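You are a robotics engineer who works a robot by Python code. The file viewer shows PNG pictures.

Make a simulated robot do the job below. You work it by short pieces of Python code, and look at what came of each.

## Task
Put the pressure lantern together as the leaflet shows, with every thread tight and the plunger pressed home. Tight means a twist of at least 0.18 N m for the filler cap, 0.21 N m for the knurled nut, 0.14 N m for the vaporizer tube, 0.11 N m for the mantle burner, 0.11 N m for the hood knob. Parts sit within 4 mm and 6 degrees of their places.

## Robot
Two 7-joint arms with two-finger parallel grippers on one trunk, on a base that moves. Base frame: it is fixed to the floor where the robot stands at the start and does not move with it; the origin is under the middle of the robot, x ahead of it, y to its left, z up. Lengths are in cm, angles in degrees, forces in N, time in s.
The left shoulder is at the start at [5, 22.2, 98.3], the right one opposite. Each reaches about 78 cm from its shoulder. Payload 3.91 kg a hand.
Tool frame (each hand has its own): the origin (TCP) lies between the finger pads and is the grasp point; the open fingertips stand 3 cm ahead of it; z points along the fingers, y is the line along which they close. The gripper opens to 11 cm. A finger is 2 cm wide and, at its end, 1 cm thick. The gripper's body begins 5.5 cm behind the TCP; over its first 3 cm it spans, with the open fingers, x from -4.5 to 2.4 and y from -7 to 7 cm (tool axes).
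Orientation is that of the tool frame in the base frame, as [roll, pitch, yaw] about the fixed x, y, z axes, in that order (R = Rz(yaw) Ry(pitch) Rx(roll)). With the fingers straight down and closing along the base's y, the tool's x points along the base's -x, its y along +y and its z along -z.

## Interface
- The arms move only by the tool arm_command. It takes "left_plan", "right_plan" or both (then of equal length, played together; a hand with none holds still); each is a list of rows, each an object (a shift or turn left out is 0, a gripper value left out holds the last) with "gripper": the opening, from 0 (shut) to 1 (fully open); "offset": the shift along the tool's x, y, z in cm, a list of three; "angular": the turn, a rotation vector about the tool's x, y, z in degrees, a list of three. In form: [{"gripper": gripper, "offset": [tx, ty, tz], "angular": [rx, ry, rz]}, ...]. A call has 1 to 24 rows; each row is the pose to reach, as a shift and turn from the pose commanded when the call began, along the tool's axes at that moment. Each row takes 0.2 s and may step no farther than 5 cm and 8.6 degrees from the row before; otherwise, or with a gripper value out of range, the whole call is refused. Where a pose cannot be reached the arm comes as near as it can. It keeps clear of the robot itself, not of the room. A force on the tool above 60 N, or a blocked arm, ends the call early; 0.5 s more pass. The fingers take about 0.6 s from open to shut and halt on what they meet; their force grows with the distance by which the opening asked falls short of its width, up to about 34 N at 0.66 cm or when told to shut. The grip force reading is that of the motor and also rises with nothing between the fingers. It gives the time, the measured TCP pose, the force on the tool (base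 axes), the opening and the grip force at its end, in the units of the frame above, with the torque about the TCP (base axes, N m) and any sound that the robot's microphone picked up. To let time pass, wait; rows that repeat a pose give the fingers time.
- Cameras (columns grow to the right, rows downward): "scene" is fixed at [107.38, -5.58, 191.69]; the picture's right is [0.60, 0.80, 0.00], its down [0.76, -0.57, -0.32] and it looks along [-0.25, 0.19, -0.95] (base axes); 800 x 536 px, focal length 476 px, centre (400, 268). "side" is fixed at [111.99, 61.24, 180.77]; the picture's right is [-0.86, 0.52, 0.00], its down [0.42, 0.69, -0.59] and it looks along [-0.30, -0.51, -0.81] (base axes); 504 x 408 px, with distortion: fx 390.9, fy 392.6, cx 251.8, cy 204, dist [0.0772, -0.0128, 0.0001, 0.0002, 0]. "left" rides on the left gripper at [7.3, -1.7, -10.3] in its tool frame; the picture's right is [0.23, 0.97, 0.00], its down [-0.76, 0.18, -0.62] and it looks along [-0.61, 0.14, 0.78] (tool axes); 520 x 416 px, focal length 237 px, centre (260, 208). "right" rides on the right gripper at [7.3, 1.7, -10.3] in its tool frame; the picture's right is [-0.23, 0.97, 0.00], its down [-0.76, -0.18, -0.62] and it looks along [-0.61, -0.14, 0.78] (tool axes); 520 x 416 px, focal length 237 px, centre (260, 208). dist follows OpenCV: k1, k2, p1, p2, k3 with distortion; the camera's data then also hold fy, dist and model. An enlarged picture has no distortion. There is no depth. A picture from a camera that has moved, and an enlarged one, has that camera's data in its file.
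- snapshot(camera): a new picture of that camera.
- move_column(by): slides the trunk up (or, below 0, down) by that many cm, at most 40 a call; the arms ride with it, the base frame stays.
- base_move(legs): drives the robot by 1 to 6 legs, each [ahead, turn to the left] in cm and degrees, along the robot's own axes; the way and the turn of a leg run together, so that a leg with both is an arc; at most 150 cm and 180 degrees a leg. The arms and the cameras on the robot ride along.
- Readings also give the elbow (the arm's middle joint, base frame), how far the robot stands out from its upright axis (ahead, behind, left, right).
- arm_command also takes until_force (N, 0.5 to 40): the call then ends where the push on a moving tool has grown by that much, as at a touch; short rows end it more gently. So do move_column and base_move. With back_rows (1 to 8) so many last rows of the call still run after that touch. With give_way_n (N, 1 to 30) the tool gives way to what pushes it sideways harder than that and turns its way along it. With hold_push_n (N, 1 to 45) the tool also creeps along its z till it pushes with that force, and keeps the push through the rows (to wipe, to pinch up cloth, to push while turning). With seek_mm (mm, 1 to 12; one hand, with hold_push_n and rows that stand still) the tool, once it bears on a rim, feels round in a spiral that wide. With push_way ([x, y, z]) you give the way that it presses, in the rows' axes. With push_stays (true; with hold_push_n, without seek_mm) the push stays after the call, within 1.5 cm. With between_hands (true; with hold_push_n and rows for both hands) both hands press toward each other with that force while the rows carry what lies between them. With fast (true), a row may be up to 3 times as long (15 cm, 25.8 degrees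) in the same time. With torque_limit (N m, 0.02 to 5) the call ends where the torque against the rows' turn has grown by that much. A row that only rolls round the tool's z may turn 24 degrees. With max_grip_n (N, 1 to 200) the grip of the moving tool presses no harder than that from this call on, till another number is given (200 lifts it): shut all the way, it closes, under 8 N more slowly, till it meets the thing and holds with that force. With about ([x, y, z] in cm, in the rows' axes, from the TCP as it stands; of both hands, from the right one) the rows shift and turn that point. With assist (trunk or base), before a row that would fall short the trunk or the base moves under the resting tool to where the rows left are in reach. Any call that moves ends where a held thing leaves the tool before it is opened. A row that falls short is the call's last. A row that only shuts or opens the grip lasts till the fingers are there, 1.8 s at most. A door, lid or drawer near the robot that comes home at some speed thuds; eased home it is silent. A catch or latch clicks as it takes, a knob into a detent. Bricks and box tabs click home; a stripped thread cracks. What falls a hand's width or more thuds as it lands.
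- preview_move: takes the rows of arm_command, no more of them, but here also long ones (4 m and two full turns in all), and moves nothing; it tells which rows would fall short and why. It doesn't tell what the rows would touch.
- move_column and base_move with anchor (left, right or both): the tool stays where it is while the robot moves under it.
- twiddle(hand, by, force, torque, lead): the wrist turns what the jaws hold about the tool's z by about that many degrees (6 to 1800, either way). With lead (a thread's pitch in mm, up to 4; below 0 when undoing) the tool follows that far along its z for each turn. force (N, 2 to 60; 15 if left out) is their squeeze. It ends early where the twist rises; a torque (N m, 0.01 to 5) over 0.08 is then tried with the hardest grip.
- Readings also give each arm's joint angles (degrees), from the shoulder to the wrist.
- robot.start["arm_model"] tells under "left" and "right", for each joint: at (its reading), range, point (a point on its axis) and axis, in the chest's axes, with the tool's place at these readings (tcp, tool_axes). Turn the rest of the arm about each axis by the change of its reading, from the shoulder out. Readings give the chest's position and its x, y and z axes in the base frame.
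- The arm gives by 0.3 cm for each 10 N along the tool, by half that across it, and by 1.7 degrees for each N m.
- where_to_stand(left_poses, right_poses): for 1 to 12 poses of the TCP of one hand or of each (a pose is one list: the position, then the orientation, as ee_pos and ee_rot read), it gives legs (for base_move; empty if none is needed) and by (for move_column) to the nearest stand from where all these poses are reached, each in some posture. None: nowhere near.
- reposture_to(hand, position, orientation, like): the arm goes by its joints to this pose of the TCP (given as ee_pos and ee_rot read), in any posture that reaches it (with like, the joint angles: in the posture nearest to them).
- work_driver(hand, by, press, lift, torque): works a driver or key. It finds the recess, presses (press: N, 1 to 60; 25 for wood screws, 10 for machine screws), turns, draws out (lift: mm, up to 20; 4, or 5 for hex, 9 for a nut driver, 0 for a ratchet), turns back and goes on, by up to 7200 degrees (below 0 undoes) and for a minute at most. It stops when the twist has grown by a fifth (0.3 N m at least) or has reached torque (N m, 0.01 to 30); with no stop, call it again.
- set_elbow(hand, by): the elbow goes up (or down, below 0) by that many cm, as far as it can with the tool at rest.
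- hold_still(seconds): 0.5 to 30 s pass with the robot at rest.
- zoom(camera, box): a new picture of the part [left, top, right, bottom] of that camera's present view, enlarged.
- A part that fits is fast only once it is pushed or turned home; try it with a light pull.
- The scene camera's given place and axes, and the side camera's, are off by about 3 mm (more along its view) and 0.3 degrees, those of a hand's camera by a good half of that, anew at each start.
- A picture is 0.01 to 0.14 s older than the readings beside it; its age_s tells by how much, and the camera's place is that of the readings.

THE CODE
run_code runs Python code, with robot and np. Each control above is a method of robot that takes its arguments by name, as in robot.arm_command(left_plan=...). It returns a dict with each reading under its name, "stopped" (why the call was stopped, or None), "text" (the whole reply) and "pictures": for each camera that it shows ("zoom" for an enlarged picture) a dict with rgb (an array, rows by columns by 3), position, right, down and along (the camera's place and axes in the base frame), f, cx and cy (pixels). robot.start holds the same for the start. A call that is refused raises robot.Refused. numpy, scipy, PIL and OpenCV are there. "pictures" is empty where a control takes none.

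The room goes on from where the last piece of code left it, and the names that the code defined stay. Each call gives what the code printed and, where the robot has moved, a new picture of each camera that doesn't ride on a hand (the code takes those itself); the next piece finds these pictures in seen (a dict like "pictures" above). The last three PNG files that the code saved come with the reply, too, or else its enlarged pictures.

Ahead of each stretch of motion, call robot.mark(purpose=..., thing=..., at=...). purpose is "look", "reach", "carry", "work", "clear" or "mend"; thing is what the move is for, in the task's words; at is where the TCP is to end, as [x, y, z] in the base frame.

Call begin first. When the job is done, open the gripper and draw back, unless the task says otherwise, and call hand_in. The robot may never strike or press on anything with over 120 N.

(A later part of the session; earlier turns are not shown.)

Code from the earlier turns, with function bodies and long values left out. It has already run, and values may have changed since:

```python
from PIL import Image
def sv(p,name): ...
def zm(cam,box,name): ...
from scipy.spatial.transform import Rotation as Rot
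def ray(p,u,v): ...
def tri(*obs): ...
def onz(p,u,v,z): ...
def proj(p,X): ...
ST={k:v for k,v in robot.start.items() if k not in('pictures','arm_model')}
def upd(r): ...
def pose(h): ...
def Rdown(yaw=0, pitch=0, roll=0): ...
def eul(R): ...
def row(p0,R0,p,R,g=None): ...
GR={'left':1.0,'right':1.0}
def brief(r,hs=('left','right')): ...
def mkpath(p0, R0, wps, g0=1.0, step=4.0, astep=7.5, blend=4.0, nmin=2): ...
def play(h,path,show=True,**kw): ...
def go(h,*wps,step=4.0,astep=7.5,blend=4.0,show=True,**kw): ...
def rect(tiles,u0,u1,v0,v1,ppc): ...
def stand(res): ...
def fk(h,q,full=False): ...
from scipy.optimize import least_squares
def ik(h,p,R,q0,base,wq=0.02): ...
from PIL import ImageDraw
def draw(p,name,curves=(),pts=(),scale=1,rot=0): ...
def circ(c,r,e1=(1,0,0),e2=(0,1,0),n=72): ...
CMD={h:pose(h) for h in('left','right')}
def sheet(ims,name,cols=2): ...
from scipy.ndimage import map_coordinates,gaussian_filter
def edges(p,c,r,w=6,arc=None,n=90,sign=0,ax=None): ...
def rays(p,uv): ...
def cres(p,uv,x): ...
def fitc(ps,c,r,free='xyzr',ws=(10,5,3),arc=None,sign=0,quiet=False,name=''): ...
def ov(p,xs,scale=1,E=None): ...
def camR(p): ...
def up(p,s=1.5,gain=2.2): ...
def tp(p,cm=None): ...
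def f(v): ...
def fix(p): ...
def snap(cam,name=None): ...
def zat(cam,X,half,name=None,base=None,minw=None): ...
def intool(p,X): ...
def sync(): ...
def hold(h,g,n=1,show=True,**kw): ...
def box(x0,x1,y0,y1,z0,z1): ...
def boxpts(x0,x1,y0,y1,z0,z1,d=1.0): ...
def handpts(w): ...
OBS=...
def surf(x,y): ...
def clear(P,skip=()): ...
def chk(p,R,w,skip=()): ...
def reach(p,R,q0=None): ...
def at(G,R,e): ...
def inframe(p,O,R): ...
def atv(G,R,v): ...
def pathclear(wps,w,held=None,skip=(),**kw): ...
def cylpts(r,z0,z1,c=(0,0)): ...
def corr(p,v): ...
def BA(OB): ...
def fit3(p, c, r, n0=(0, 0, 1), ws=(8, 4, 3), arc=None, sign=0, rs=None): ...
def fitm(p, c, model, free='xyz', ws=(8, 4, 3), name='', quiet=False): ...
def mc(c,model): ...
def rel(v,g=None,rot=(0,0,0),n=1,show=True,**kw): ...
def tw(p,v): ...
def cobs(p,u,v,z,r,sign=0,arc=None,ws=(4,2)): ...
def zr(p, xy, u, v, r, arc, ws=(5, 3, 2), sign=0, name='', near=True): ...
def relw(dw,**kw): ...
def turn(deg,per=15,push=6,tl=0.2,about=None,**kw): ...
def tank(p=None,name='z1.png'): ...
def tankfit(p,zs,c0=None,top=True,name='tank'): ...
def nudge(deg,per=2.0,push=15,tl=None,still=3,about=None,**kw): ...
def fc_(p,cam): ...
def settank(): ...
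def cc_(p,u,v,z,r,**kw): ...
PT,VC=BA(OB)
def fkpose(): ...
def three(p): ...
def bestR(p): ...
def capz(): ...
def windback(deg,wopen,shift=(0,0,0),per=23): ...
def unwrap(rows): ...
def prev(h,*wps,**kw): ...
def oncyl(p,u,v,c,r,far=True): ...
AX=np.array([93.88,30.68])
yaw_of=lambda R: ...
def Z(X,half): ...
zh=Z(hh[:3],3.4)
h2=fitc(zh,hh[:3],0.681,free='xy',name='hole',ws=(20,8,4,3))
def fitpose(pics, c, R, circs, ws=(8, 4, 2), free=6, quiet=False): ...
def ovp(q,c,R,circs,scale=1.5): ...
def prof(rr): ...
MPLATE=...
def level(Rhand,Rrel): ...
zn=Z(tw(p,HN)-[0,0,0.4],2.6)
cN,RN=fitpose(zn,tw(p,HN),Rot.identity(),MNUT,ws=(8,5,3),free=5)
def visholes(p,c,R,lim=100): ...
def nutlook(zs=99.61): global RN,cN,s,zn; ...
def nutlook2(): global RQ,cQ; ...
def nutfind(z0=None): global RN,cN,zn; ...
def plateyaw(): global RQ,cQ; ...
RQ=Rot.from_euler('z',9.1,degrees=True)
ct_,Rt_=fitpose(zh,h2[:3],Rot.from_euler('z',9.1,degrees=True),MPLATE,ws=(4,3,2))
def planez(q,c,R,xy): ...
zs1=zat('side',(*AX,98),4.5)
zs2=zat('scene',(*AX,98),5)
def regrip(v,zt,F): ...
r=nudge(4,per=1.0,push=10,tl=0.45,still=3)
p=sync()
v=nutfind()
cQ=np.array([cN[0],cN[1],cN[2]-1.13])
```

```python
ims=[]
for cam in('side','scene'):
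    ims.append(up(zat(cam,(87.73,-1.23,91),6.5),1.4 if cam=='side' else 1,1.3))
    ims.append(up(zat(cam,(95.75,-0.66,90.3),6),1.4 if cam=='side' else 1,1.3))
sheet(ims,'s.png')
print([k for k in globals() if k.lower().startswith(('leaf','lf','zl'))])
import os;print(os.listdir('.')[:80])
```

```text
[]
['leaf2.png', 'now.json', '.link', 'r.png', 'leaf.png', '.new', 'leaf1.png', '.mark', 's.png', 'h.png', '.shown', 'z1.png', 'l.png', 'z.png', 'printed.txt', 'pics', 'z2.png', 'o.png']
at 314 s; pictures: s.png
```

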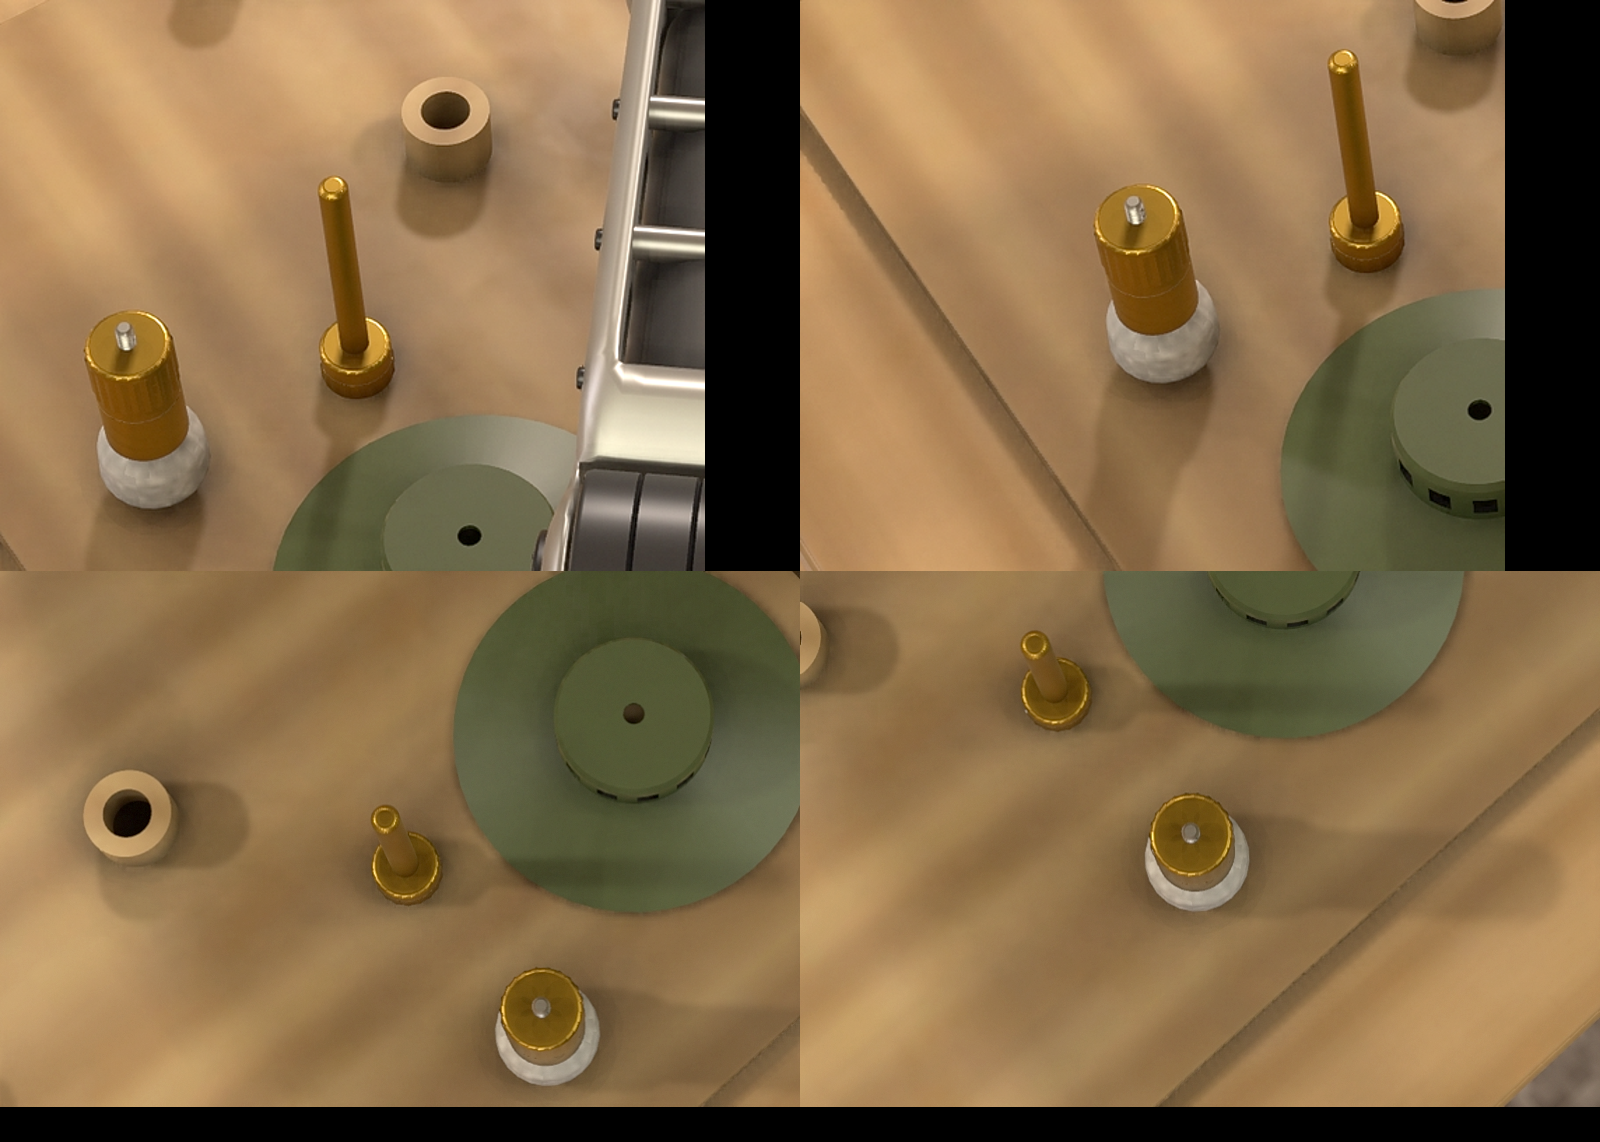

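```python
for n in('leaf.png','leaf1.png','leaf2.png'): print(n,Image.open(n).size)
Image.open('leaf2.png').save('z2.png');Image.open('leaf.png').save('z1.png')
```

```text
leaf.png (1584, 1116)
leaf1.png (1530, 564)
leaf2.png (1050, 1092)
at 314 s; pictures: z2.png, z1.png
```

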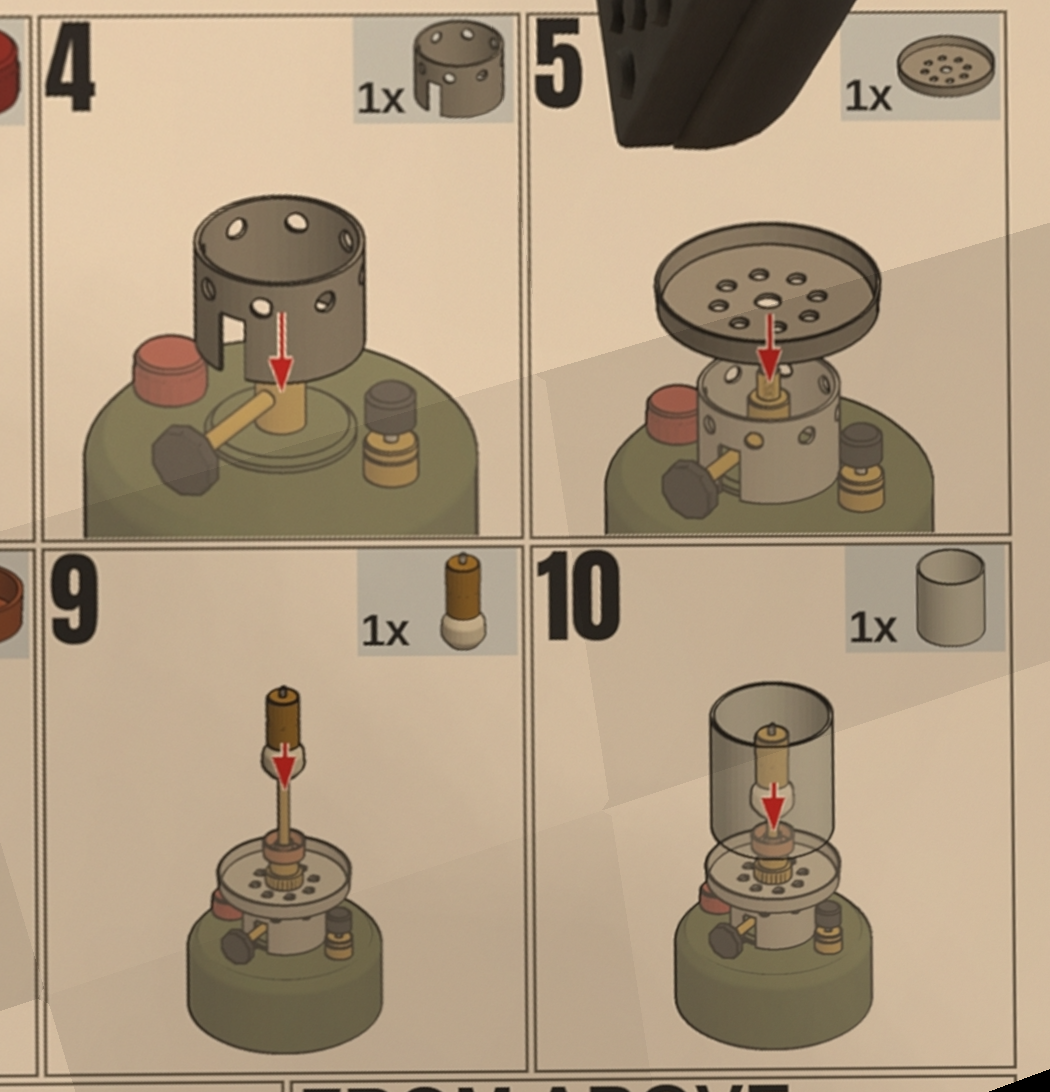

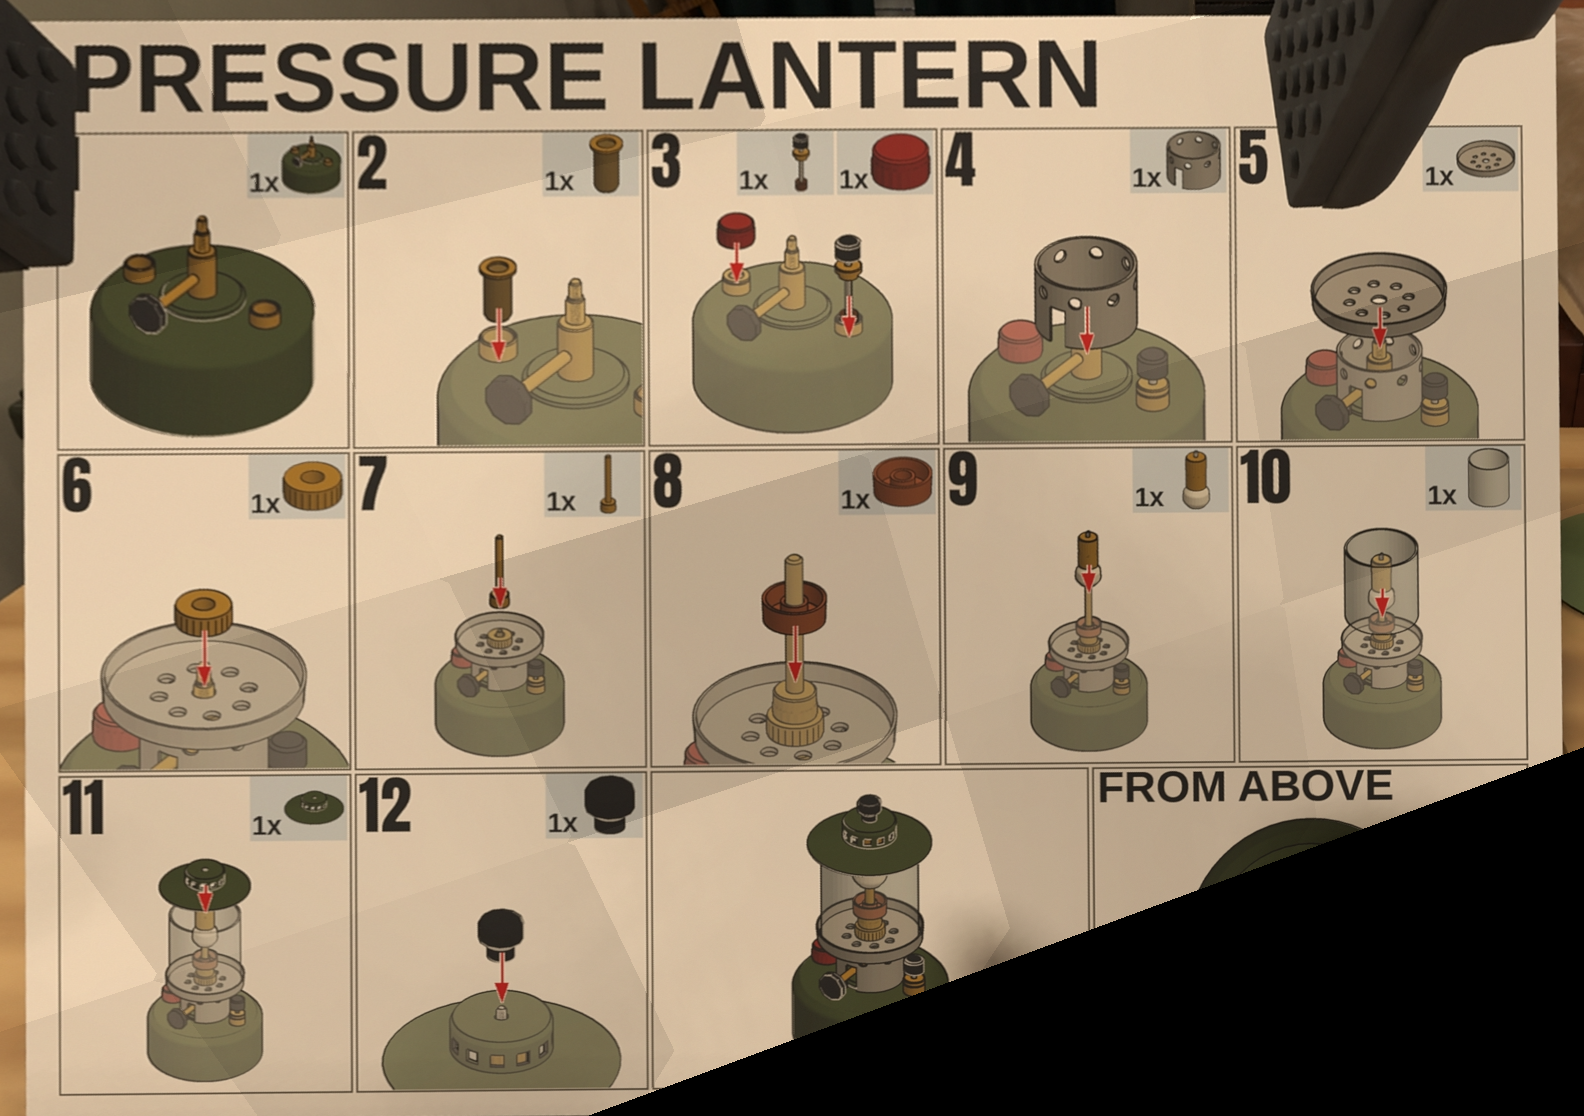

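```python
TC=PT['tube'].copy()
Rt0=Rdown(-30)
robot.mark(purpose='clear',thing='knurled nut',at=[float(AX[0]),float(AX[1]),104.5])
r=upd(robot.arm_command(right_plan=[{'offset':[0,0,-0.45]},{'offset':[0,0,-0.7],'gripper':4.2/11}]));GR['right']=4.2/11
p=sync();P0,R0=CMD['right']
OBS['nutp']=(AX[0],AX[1],1.65,98.8)
wps=[(P0+[0,0,3.3],Rdown(-192),0.38),(P0+[-1,-4,4.5],Rdown(-170),0.36),((TC[0],TC[1]+2,104),Rdown(-42),0.24),((TC[0],TC[1],100.6),Rt0,0.22)]
print(pathclear(wps,3.5,skip=('plate','collar','nutp'),blend=2.5),prev('right',*wps,blend=2.5))
robot.mark(purpose='reach',thing='vaporizer tube',at=[float(TC[0]),float(TC[1]),92.3])
go('right',*wps,blend=2.5,astep=8.2)
print(ST['right_elbow'])
p=sync()
zt=Z(TC,1.2);zb=Z((TC[0],TC[1],87),2.2);zw=Z((TC[0],TC[1],91),6)
sheet([up(p,1.5,1.5),up(zw,1.5,1.5),up(zt,1.5,1.5),up(zb,1.5,1.5)],'s.png')
```

```text
25 rows: every row is in reach
(0.6, 'stem', array([ 93.8,  30.8, 102.7])) True
t=319.9 stop=None
 right p=[87.77, -1.07, 100.78] r=[-179.8, -0.3, 150.0] F=[0.2, 0.2, -0.3] T=[0.01, 0.01, -0.02] w=2.45 gf=0.1 q=[78.6, 117.1, -89.1, 89.3, -84.6, 81.1, -122.1]
 right joints allow a turn about the tool's z of: [290.0, -50.0] | stops so far: 1
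[61.92, -12.54, 124.0]
at 320 s; pictures: scene, side, s.png
```

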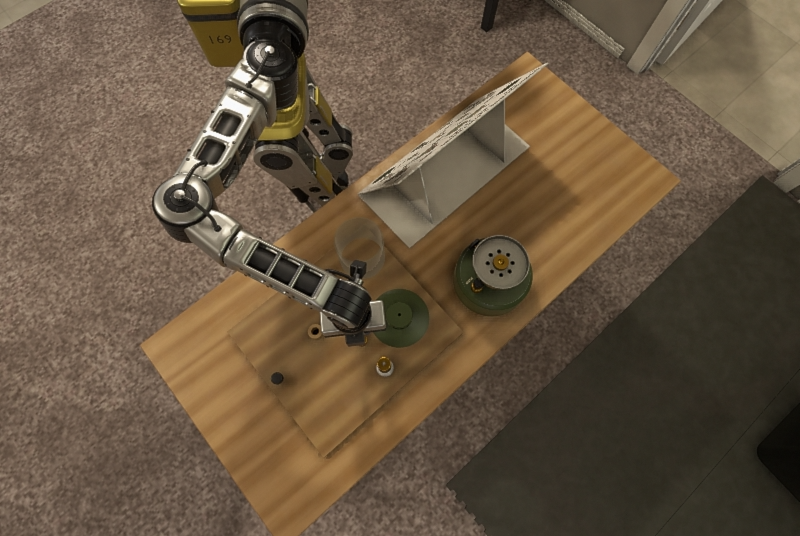

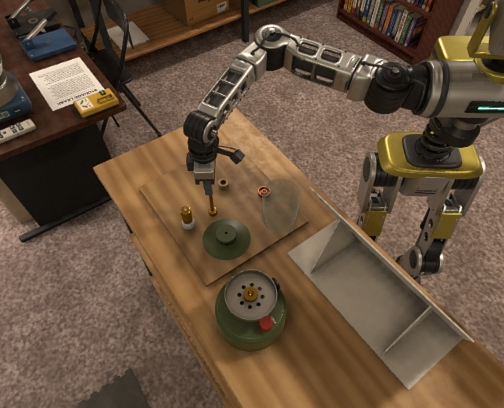

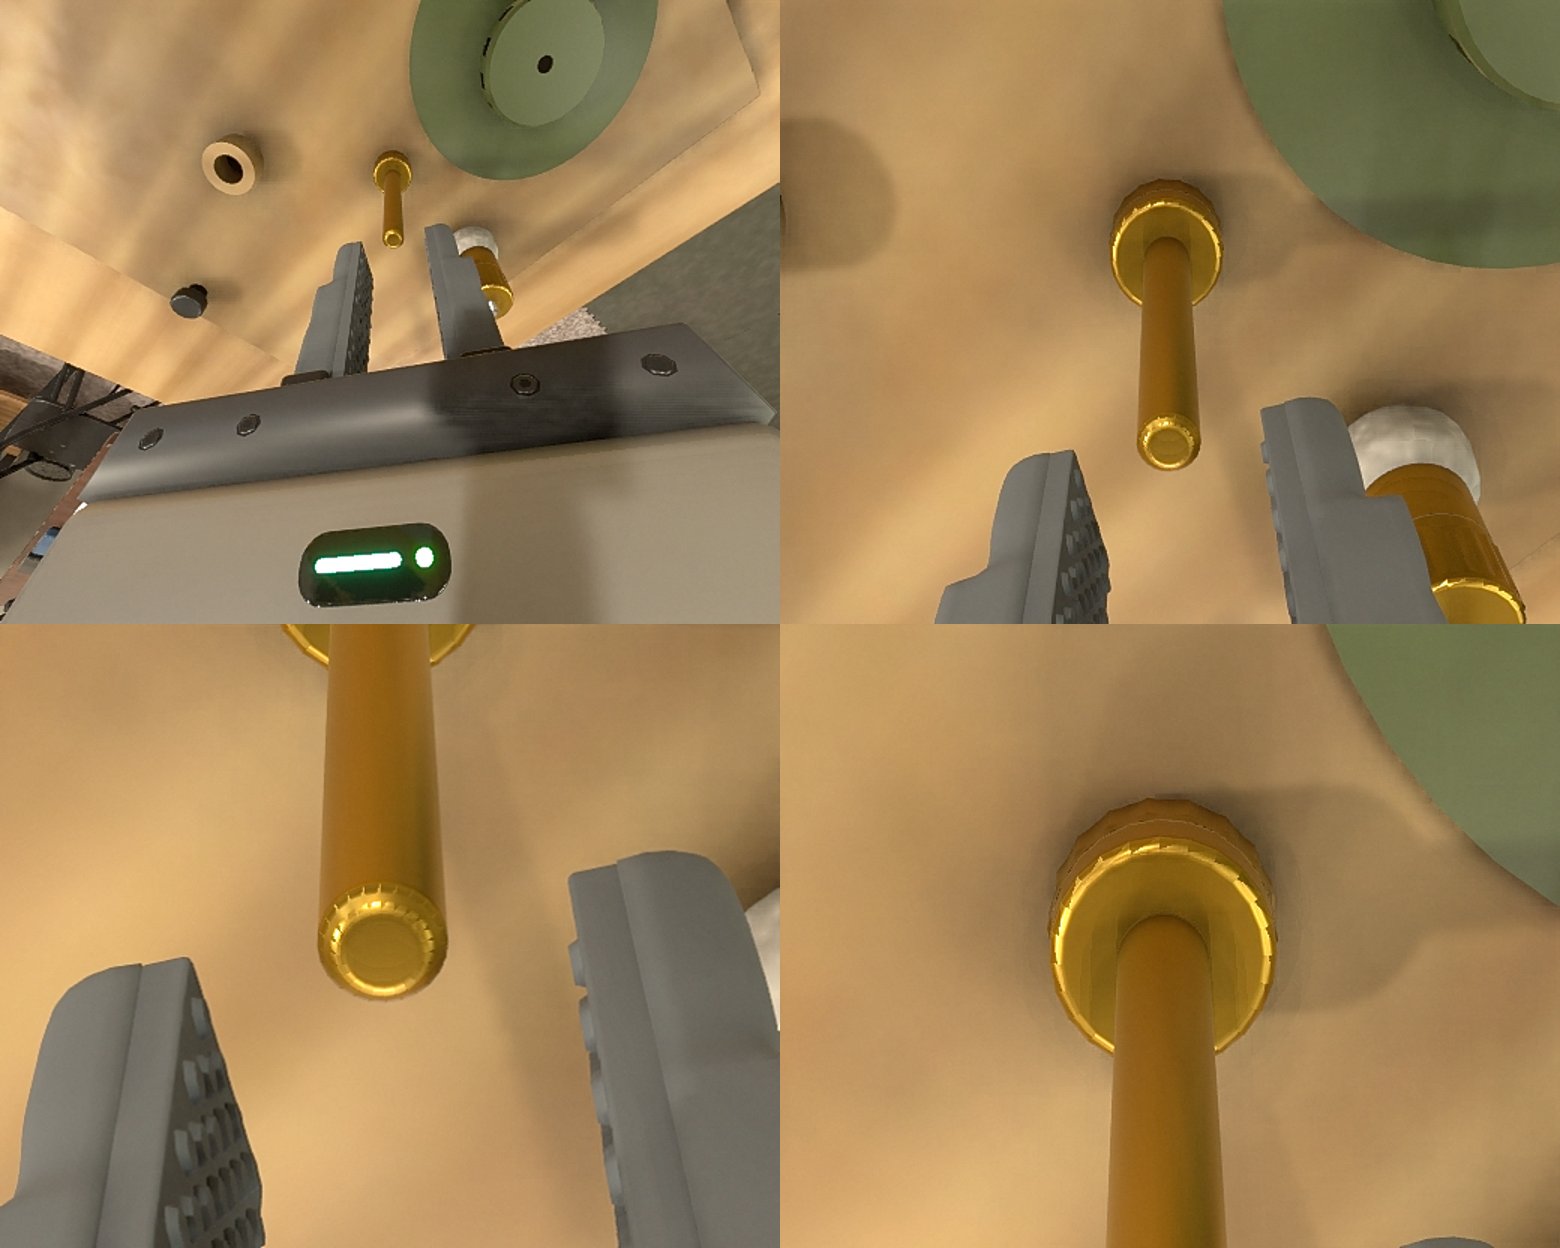

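```python
b0=fitc(zb,(TC[0],TC[1],85.9),1.22,free='xyr',arc=(-75,75),name='foot bottom',ws=(15,8,4))
b1=fitc(zb,(b0[0],b0[1],87.5),1.22,free='zr',arc=[(90,150),(210,270)],name='foot top (far silhouette)',ws=(15,8,4))
b2=zr(zb,b0[:2],(1163-780)/1.5,(913-624)/1.5,0.5,(-60,60),name='shaft foot',near=False)
t1=zr(zt,b0[:2],383/1.5,(1000-624)/1.5,0.5,(110,250),name='top far edge',near=True)
t0=onz(zt,383/1.5,(953-624)/1.5,96.29);print(t0)
t2=fitc(zt,t0,0.3,free='xyr',ws=(5,3),name='top flat')
sheet([ov(zb,[b0,b1,b2],1.5),ov(zt,[t1,t2],1.5)],'s.png')
```

```text
foot bottom x 87.769 y -1.366 z 85.900 r 1.276 n [37] med 0.008
foot top (far silhouette) x 87.769 y -1.366 z 87.376 r 1.172 n [30] med 0.004
shaft foot x 87.769 y -1.366 z 84.182 r 0.592 n [18] med 0.002
top far edge x 87.769 y -1.366 z 98.020 r 0.500 n [0] med nan
[87.8  -1.37 96.29]
top flat x 87.790 y -1.359 z 96.290 r 0.316 n [90] med 0.009
at 320 s; pictures: s.png
```

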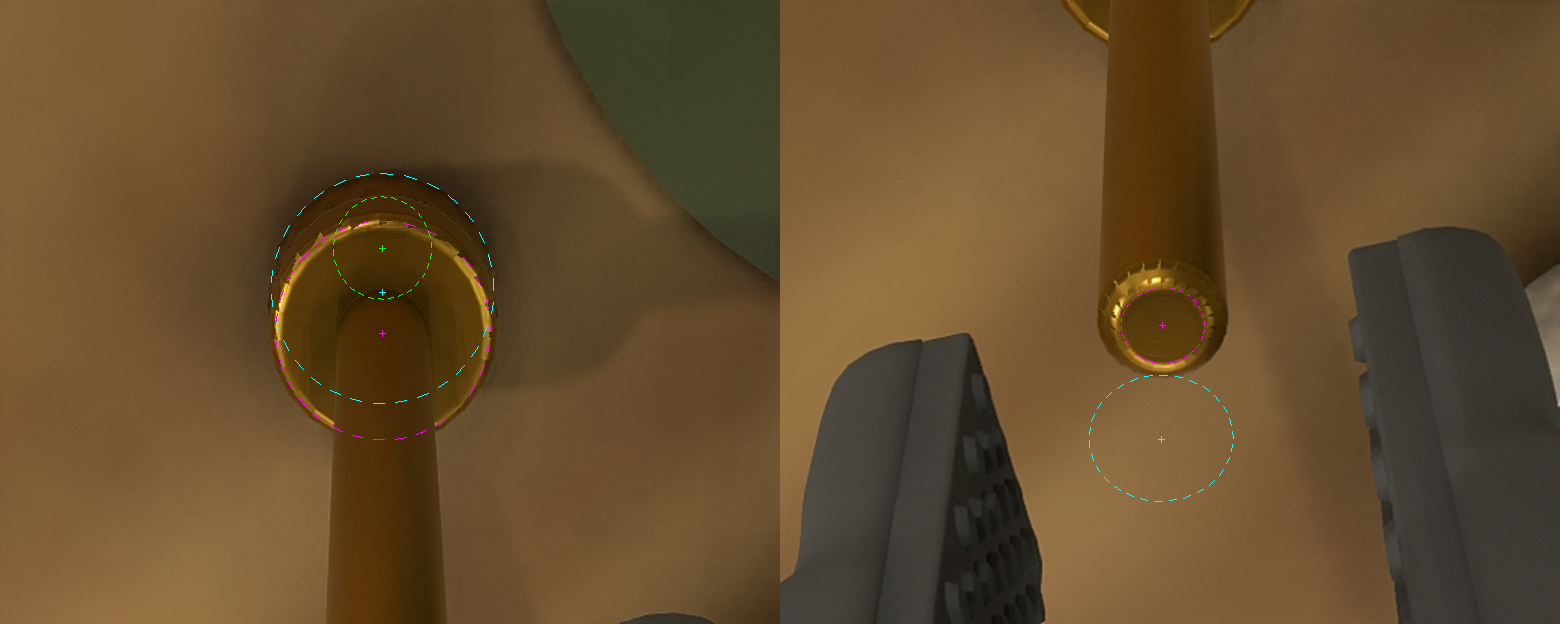

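```python
TX=np.array([87.78,-1.36])
go('right',((*TX,98.5),Rt0,0.22),((*TX,92.7),Rt0,0.2),step=1.5,blend=0.5,until_force=2.5)
p=sync()
def foot(c0,name='foot'):
    global zb
    zb=Z(np.array(c0)+[0,0,0.8],2.2)
    return fitc(zb,c0,1.25,free='xy',arc=(-70,70),name=name,ws=(25,12,6,3))
b0=foot((*TX,85.9));print(intool(p,b0))
zw=Z(tw(p,(0,0,1)),4.5)
sheet([up(zw,1.5,1.6),ov(zb,[b0,[b0[0],b0[1],87.4,1.2],[b0[0],b0[1],87.45,0.5]],1.5)],'s.png')
```

```text
t=323.5 stop=None
 right p=[87.8, -1.42, 92.44] r=[180.0, 0.0, 150.0] F=[0.0, -1.1, 0.0] T=[-0.01, 0.0, 0.02] w=2.29 gf=0.1 q=[78.8, 113.0, -104.6, 86.0, -83.4, 65.5, -122.9]
 right joints allow a turn about the tool's z of: [290.0, -50.0] | stops so far: 1
foot x 87.775 y -1.289 z 85.900 r 1.250 n [32] med 0.010
[ 0.11 -0.01  6.56]
at 324 s; pictures: scene, side, s.png
```

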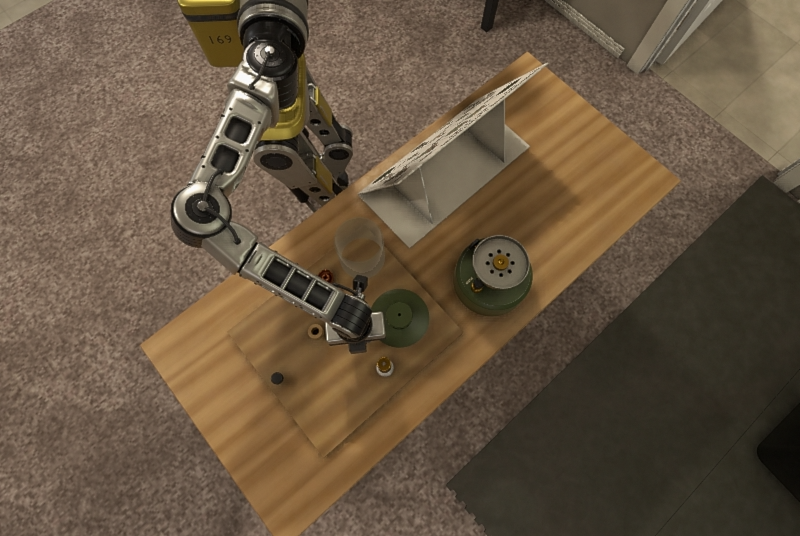

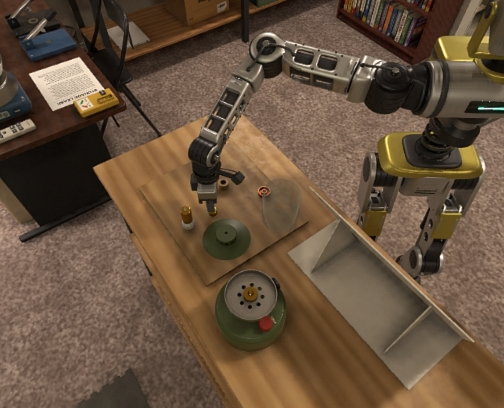

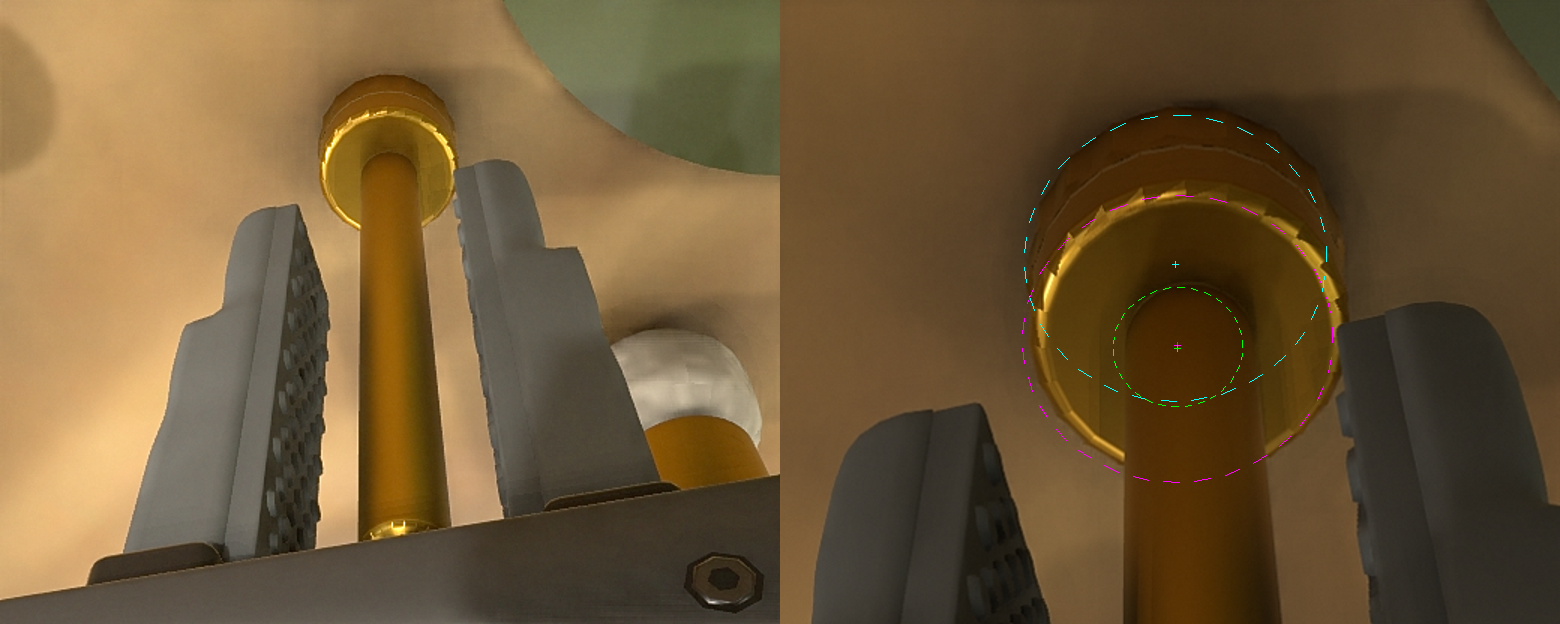

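```python
def edge_along(q,uv,nr,w,sign=0,thr=0.35):
    if '_g' not in q: q['_g']=gaussian_filter(q['rgb'].astype(np.float32),(1,1,0))
    s=np.arange(-w,w+.01,.25);out=[];H,W=q['rgb'].shape[:2]
    for k in range(len(uv)):
        pts=uv[k]-0.5+s[:,None]*nr[k]
        if pts.min()<1 or pts[:,0].max()>W-2 or pts[:,1].max()>H-2: continue
        pr=np.stack([map_coordinates(q['_g'][...,ch],[pts[:,1],pts[:,0]],order=1) for ch in range(3)],1)
        gr=np.gradient(gaussian_filter(pr,(2,0)),axis=0)
        g=np.linalg.norm(gr,axis=1) if sign==0 else (sign*gr.sum(1) if abs(sign)==1 else np.sign(sign)*gr[:,2])
        i=np.argmax(g*np.exp(-(s/(1.3*w))**2))
        while 0<i<len(s)-1 and (g[i+1]>g[i] or g[i-1]>g[i]): i+=1 if g[i+1]>g[i] else -1
        if 0<i<len(s)-1 and g[i]>thr: out.append(pts[i]+0.5)
    return np.array(out).reshape(-1,2)
def cylsil(pp,r,z0,z1,n=20):
    o=np.array(pp['position']);d=np.hypot(o[0],o[1]);a0=np.arctan2(o[1],o[0]);da=np.arccos(r/d);L=[]
    for sg in(1,-1):
        e=np.array([np.cos(a0+sg*da),np.sin(a0+sg*da),0]);X=r*e+np.linspace(z0,z1,n)[:,None]*[0,0,1]
        uv=proj(pp,X);t=uv[-1]-uv[0];t/=np.linalg.norm(t);nr=np.array([t[1],-t[0]]);nr*=np.sign((proj(pp,X[0]+0.01*e)-uv[0])@nr)
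        L.append((uv,np.tile(nr,(n,1))))
    return L
def rays(pp,E):
    return np.array(pp['along'])+((E[:,0]-pp['cx'])/pp['f'])[:,None]*np.array(pp['right'])+((E[:,1]-pp['cy'])/pp['f'])[:,None]*np.array(pp['down'])
def cylres(pp,E,r):
    D=rays(pp,E);o=np.array(pp['position']);return np.abs(o[0]*D[:,1]-o[1]*D[:,0])/np.hypot(D[:,0],D[:,1])-r
def fitrev(pics,c,R,feats,ws=(8,4,2),free=(0,1,2),quiet=False,name=''):
    # feats: ('c',z,r,arc,sign) circles / ('s',r,z0,z1,sign) cylinder outlines, in the part's frame
    c=np.array(c[:3],float);free=list(free)
    if isinstance(pics,dict): pics=[pics]
    for w in ws:
        E=[]
        for q in pics:
            if '_g' not in q: q['_g']=gaussian_filter(q['rgb'].astype(np.float32),(1,1,0))
            pp=inframe(q,c,R);Eq=[]
            for m in feats:
                if m[0]=='s': Eq.append(np.vstack([edge_along(pp,uv,nr,w,m[4]) for uv,nr in cylsil(pp,*m[1:4])]))
                else:
                    a0=np.arctan2(pp['position'][1],pp['position'][0]);arc=m[3] or (0,355);arc=arc if isinstance(arc,list) else [arc]
                    a=a0+np.concatenate([np.radians(np.linspace(u,v,max(5,int((v-u)/5)))) for u,v in arc])
                    e=np.stack([np.cos(a),np.sin(a),0*a],1);tg=np.stack([-np.sin(a),np.cos(a),0*a],1);X=m[2]*e+[0,0,m[1]]
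                    uv=proj(pp,X);t=proj(pp,X+0.01*tg)-uv;t/=np.linalg.norm(t,axis=1)[:,None];nr=np.stack([t[:,1],-t[:,0]],1);nr*=np.sign(((proj(pp,X+0.01*e)-uv)*nr).sum(1))[:,None]
                    Eq.append(edge_along(pp,uv,nr,w,m[4]))
            E.append(Eq)
        def f(x,split=False):
            v=np.zeros(5);v[free]=x;o=[]
            for q,Eq in zip(pics,E):
                p2=inframe(q,c+v[:3],R*Rot.from_rotvec([v[3],v[4],0]))
                o+=[(cylres(p2,e,m[1]) if m[0]=='s' else cres(p2,e,[0,0,m[1],m[2]])) if len(e) else np.zeros(0) for e,m in zip(Eq,feats)]
            return o if split else np.concatenate(o)
        s=least_squares(f,np.zeros(len(free)),loss='cauchy',f_scale=0.01);res=f(s.x,True);v=np.zeros(5);v[free]=s.x;c=c+v[:3];R=R*Rot.from_rotvec([v[3],v[4],0])
    fitrev.E=E
    if not quiet: print(name,c.round(3).tolist(),'tilt',np.degrees(R.apply([0,0,1])[:2]).round(2),'tool',intool(pics[0],c).round(3).tolist() if 'Rt' in pics[0] else '','res',[(len(x),round(float(np.median(x)),3)) for x in res if len(x)])
    return c,R
def ovr(q,c,R,feats,scale=1.5,gain=1.5):
    q2=dict(q);q2['rgb']=np.array(up(q,1,gain));pp=inframe(q2,c,R)
    im=ov(pp,[[0,0,m[1],m[2]] for m in feats if m[0]=='c'],scale);d=ImageDraw.Draw(im)
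    for m in feats:
        if m[0]=='s':
            for uv,nr in cylsil(pp,*m[1:4]):
                for k in range(0,len(uv)-1,2): d.line([tuple(uv[k]*scale-.5),tuple(uv[k+1]*scale-.5)],fill='red')
    return im
I3=Rot.identity()
c0=np.array([b0[0],b0[1],85.9])+p['Rt'].apply([0.06,0.09,0])
MT=[('c',0,1.22,(-70,70),2),('c',1.42,1.2,[(95,145),(215,265)],2),('s',0.5,3.5,9.3,2),('c',1.52,0.5,(-60,60),0)]
cT,RT=fitrev([zw,zb],c0,I3,MT,ws=(8,5,3),free=(0,1))
sheet([ovr(zw,cT,RT,MT+[('c',10.39,0.316),('c',10.2,0.5)]),ovr(zb,cT,RT,MT)],'s.png')
```

```text
Traceback (most recent call last):
  File "code153", line 64, in <module>
    cT,RT=fitrev([zw,zb],c0,I3,MT,ws=(8,5,3),free=(0,1))
          ~~~~~~^^^^^^^^^^^^^^^^^^^^^^^^^^^^^^^^^^^^^^^^
  File "code153", line 49, in fitrev
    s=least_squares(f,np.zeros(len(free)),loss='cauchy',f_scale=0.01);res=f(s.x,True);v=np.zeros(5);v[free]=s.x;c=c+v[:3];R=R*Rot.from_rotvec([v[3],v[4],0])
  File "code153", line 47, in f
    o+=[(cylres(p2,e,m[1]) if m[0]=='s' else cres(p2,e,[0,0,m[1],m[2]])) if len(e) else np.zeros(0) for e,m in zip(Eq,feats)]
                                             ~~~~^^^^^^^^^^^^^^^^^^^^^^
  File "code22", line 32, in cres
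    o,d=rays(p,uv);X=o+d*((x[2]-o[2])/d[:,2])[:,None]
    ^^^
ValueError: too many values to unpack (expected 2)
at 324 s; pictures: none, as the robot has not moved
```

```python
def rays(pp,E):
    E=np.asarray(E,float).reshape(-1,2)
    D=np.array(pp['along'])+((E[:,0]-pp['cx'])/pp['f'])[:,None]*np.array(pp['right'])+((E[:,1]-pp['cy'])/pp['f'])[:,None]*np.array(pp['down'])
    return np.array(pp['position'],float),D/np.linalg.norm(D,axis=1)[:,None]
def cylres(pp,E,r):
    o,D=rays(pp,E);return np.abs(o[0]*D[:,1]-o[1]*D[:,0])/np.hypot(D[:,0],D[:,1])-r
cT,RT=fitrev([zw,zb],c0,I3,MT,ws=(8,5,3),free=(0,1))
sheet([ovr(zw,cT,RT,MT+[('c',10.39,0.316),('c',10.2,0.5)]),ovr(zb,cT,RT,MT)],'s.png')
```

```text
 [87.767, -1.148, 85.9] tilt [0. 0.] tool [0.183, 0.104, 6.557] res [(28, 0.003), (20, 0.055), (40, -0.01), (23, -0.064), (26, 0.008), (14, -0.016), (15, -0.009), (20, -0.013)]
at 324 s; pictures: s.png
```

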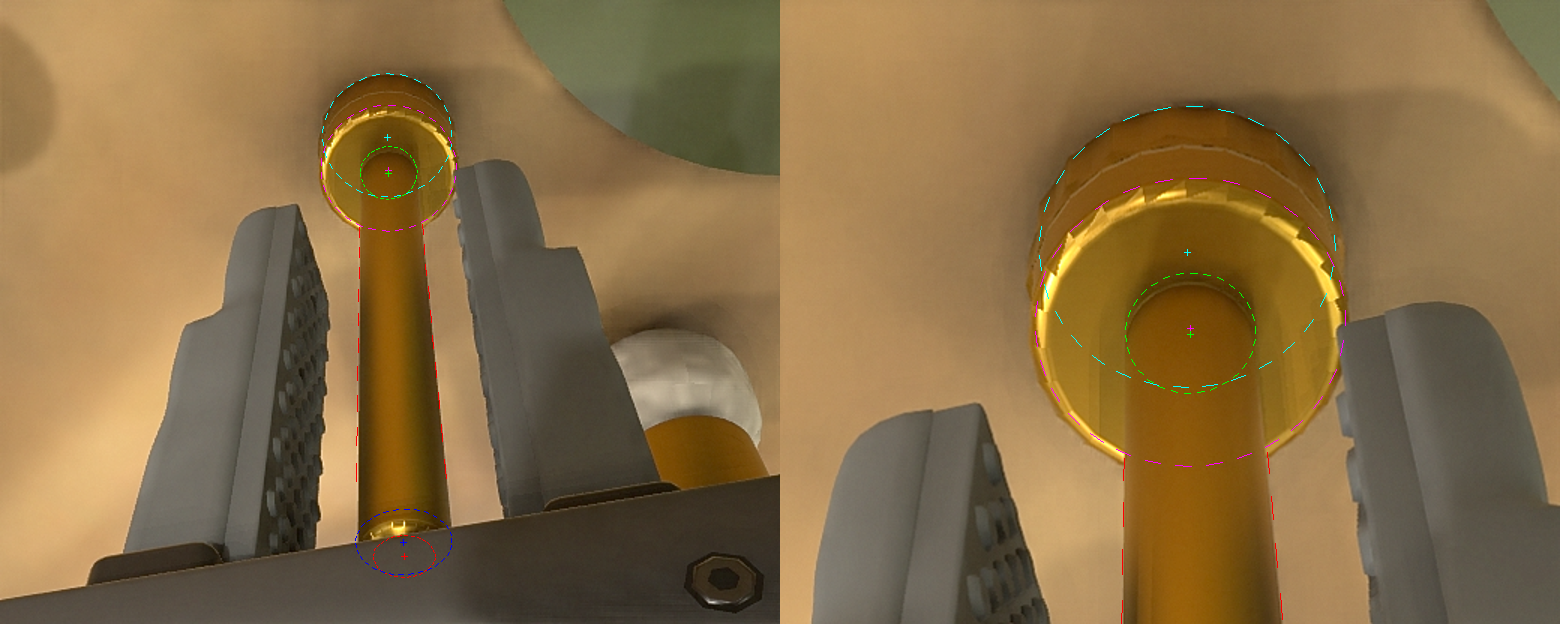

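```python
r=regrip(np.array([0.10,0.10,0]),0,15);brief(r,('right',))
p=sync()
c0=np.array([*tw(p,(0.03,0,6.56))[:2],85.9])
zw=Z(tw(p,(0,0,1)),4.5);zb=Z(c0+[0,0,0.8],2.2)
MT=[('c',0,1.27,(-70,70),2),('s',0.49,4.5,9.3,0)]
cT,RT=fitrev([zw,zb],c0,I3,MT[:1],ws=(8,5,3),free=(0,1))
f1=fitc(zb,cT+[0,0,1.5],1.12,free='zr',arc=[(-120,120)],ws=(6,4,2),sign=1,name='flat top edge')
sheet([ovr(zw,cT,RT,MT+[('c',10.39,0.316),('c',10.2,0.5)]),ovr(zb,cT,RT,MT+[('c',f1[2]-85.9,f1[3])])],'s.png')
zbG,zwG,cTG=zb,zw,cT
```

```text
t=325.2 stop=None
 right p=[87.74, -1.3, 92.53] r=[180.0, 0.0, 150.0] F=[0.2, -0.1, -0.7] T=[0.02, -0.02, -0.01] w=0.97 gf=13.8 q=[78.7, 113.0, -104.3, 86.2, -83.6, 65.7, -122.6]
 right joints allow a turn about the tool's z of: [290.0, -50.0] | stops so far: 1
 [87.741, -1.372, 85.9] tilt [0. 0.] tool [0.081, -0.001, 6.6] res [(28, -0.0), (28, -0.001)]
flat top edge x 87.741 y -1.372 z 87.427 r 1.109 n [46] med 0.005
at 325 s; pictures: scene, side, s.png
```

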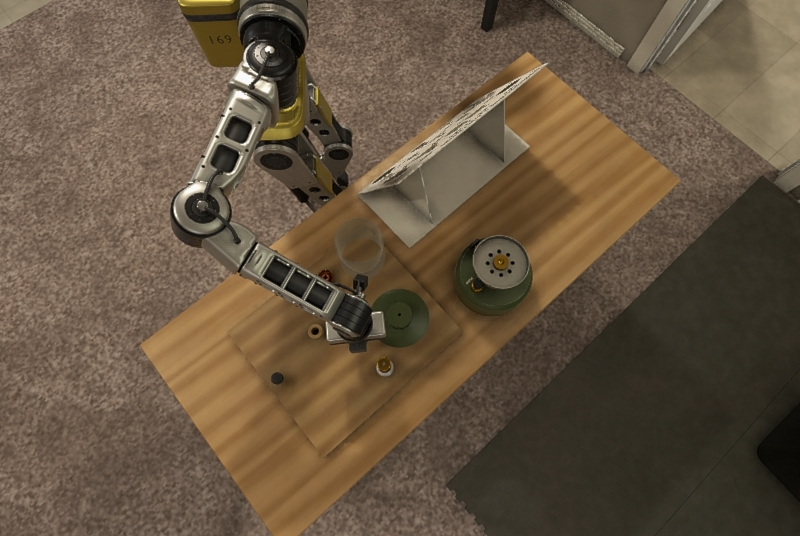

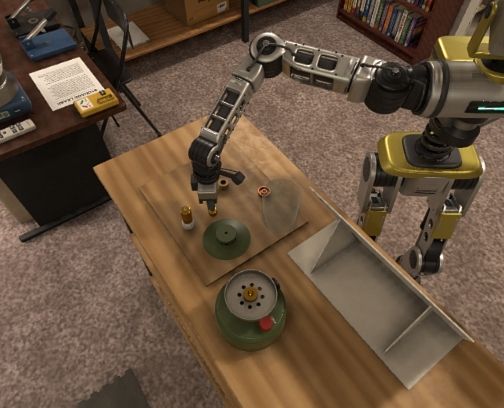

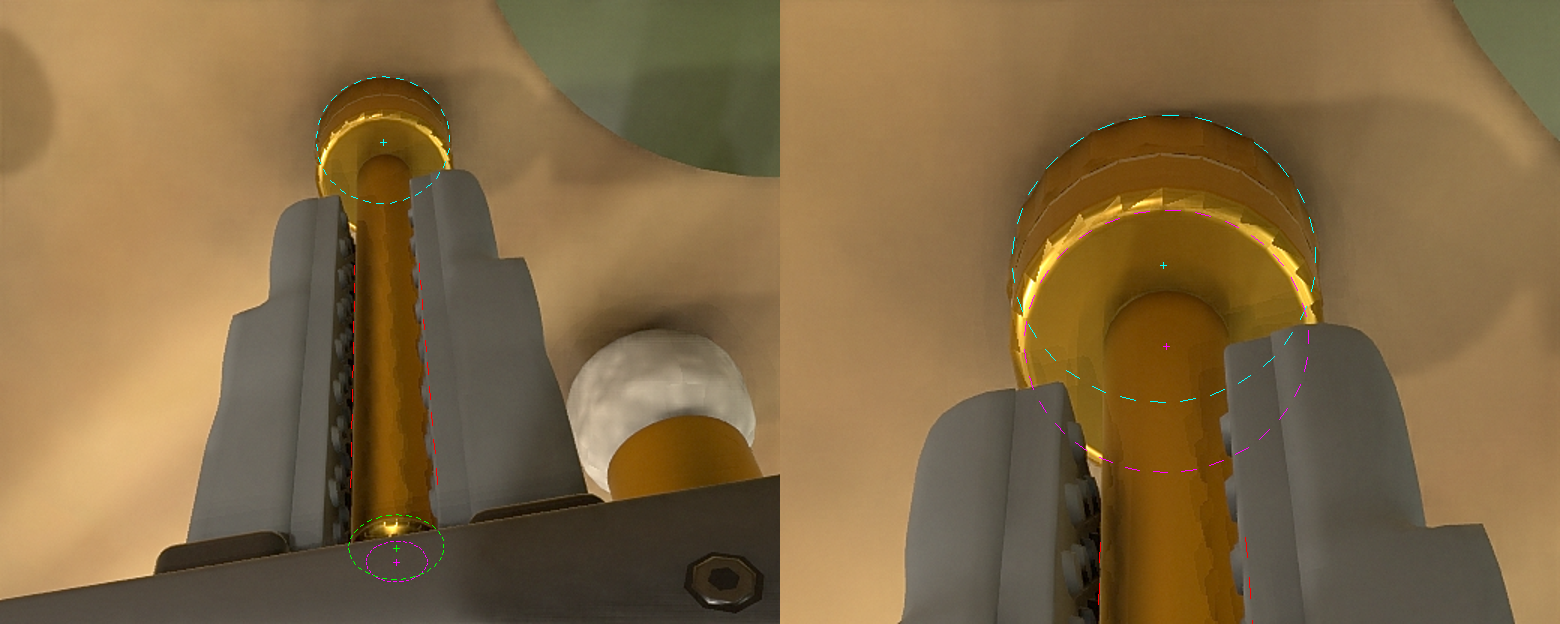

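```python
HT=intool(p,cT)
robot.mark(purpose='carry',thing='vaporizer tube',at=[float(AX[0]),float(AX[1]),106.0])
del OBS['tube']
AX=np.array([93.9,30.75])
Ry=Rdown(33)
P0,R0=CMD['right']
wps=[(P0+[0,0,6],R0),((89,8,106),Rdown(-5)),(atv((AX[0]-0.8,AX[1]-3.5,101.7),Ry,HT),Rdown(29)),(atv((*AX,101.3),Ry,HT),Ry),(atv((*AX,100.3),Ry,HT),Ry)]
print(pathclear(wps,1,held=cylpts(1.3,5,6.6),blend=2.5),prev('right',*wps,blend=2.5))
go('right',*wps,blend=2.5)
print(ST['right_elbow'])
p=sync()
def tubelook(zs=None):
    global zb,cT,cN,cQ,RQ
    c0=tw(p,HT);zb=Z((*c0[:2],(c0[2]+98.8)/2+0.3),2.6)
    zh2=Z((*AX,97.6),4);VH=visholes(p,AX,RQ,100)
    cQ,RQ=fitpose(zh2,np.array([c0[0],c0[1],97.68]),RQ,VH,ws=(15,10,4,2),quiet=True)
    MF=[('c',0,1.27,(-65,65),0),('c',1.527,1.109,(-80,80),1)]
    cT,_=fitrev(zb,c0,I3,MF,ws=(6,4,3),free=(0,1),name='foot')
    MN=[('c',0,1.607,(-70,70),0)]
    cN,_=fitrev(zb,cQ+[0.04,-0.03,1.14],I3,MN,ws=(8,4,3),free=(0,1),name='nut')
    print('plate',cQ.round(3).tolist(),'yaw %.1f'%RQ.as_euler('zyx',degrees=True)[0],'nut-foot',(cN-cT).round(3).tolist())
    sheet([up(zb,1.5,1.5),ov(zb,[[*cT,1.27],[*cN,1.607],[*cN[:2],cN[2]+0.83,0.297],[cT[0],cT[1],cT[2]+1.527,1.109]],1.5),ovp(zh2,cQ,RQ,VH),up(p,1.5,1.5)],'s.png')
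tubelook()
```

```text
13 rows: every row is in reach
(0.6, 'stem', array([ 94. ,  30.8, 106.9])) True
t=328.2 stop=None
 right p=[93.76, 30.75, 106.85] r=[-179.7, 0.4, -147.0] F=[-0.4, 0.4, -1.0] T=[0.04, 0.0, -0.01] w=0.97 gf=13.8 q=[83.7, 65.8, -72.1, 64.6, -98.0, 99.6, -159.3]
 right joints allow a turn about the tool's z of: [330.0, -10.0] | stops so far: 1
[75.0, 9.1, 121.3]
foot [93.684, 30.742, 100.208] tilt [0. 0.] tool [0.095, 0.007, 6.6] res [(26, -0.012), (30, 0.01)]
nut [93.887, 30.739, 99.342] tilt [0. 0.] tool [-0.068, -0.105, 7.468] res [(28, -0.002)]
plate [93.852, 30.804, 98.202] yaw 11.0 nut-foot [0.203, -0.004, -0.867]
at 328 s; pictures: scene, side, s.png
```

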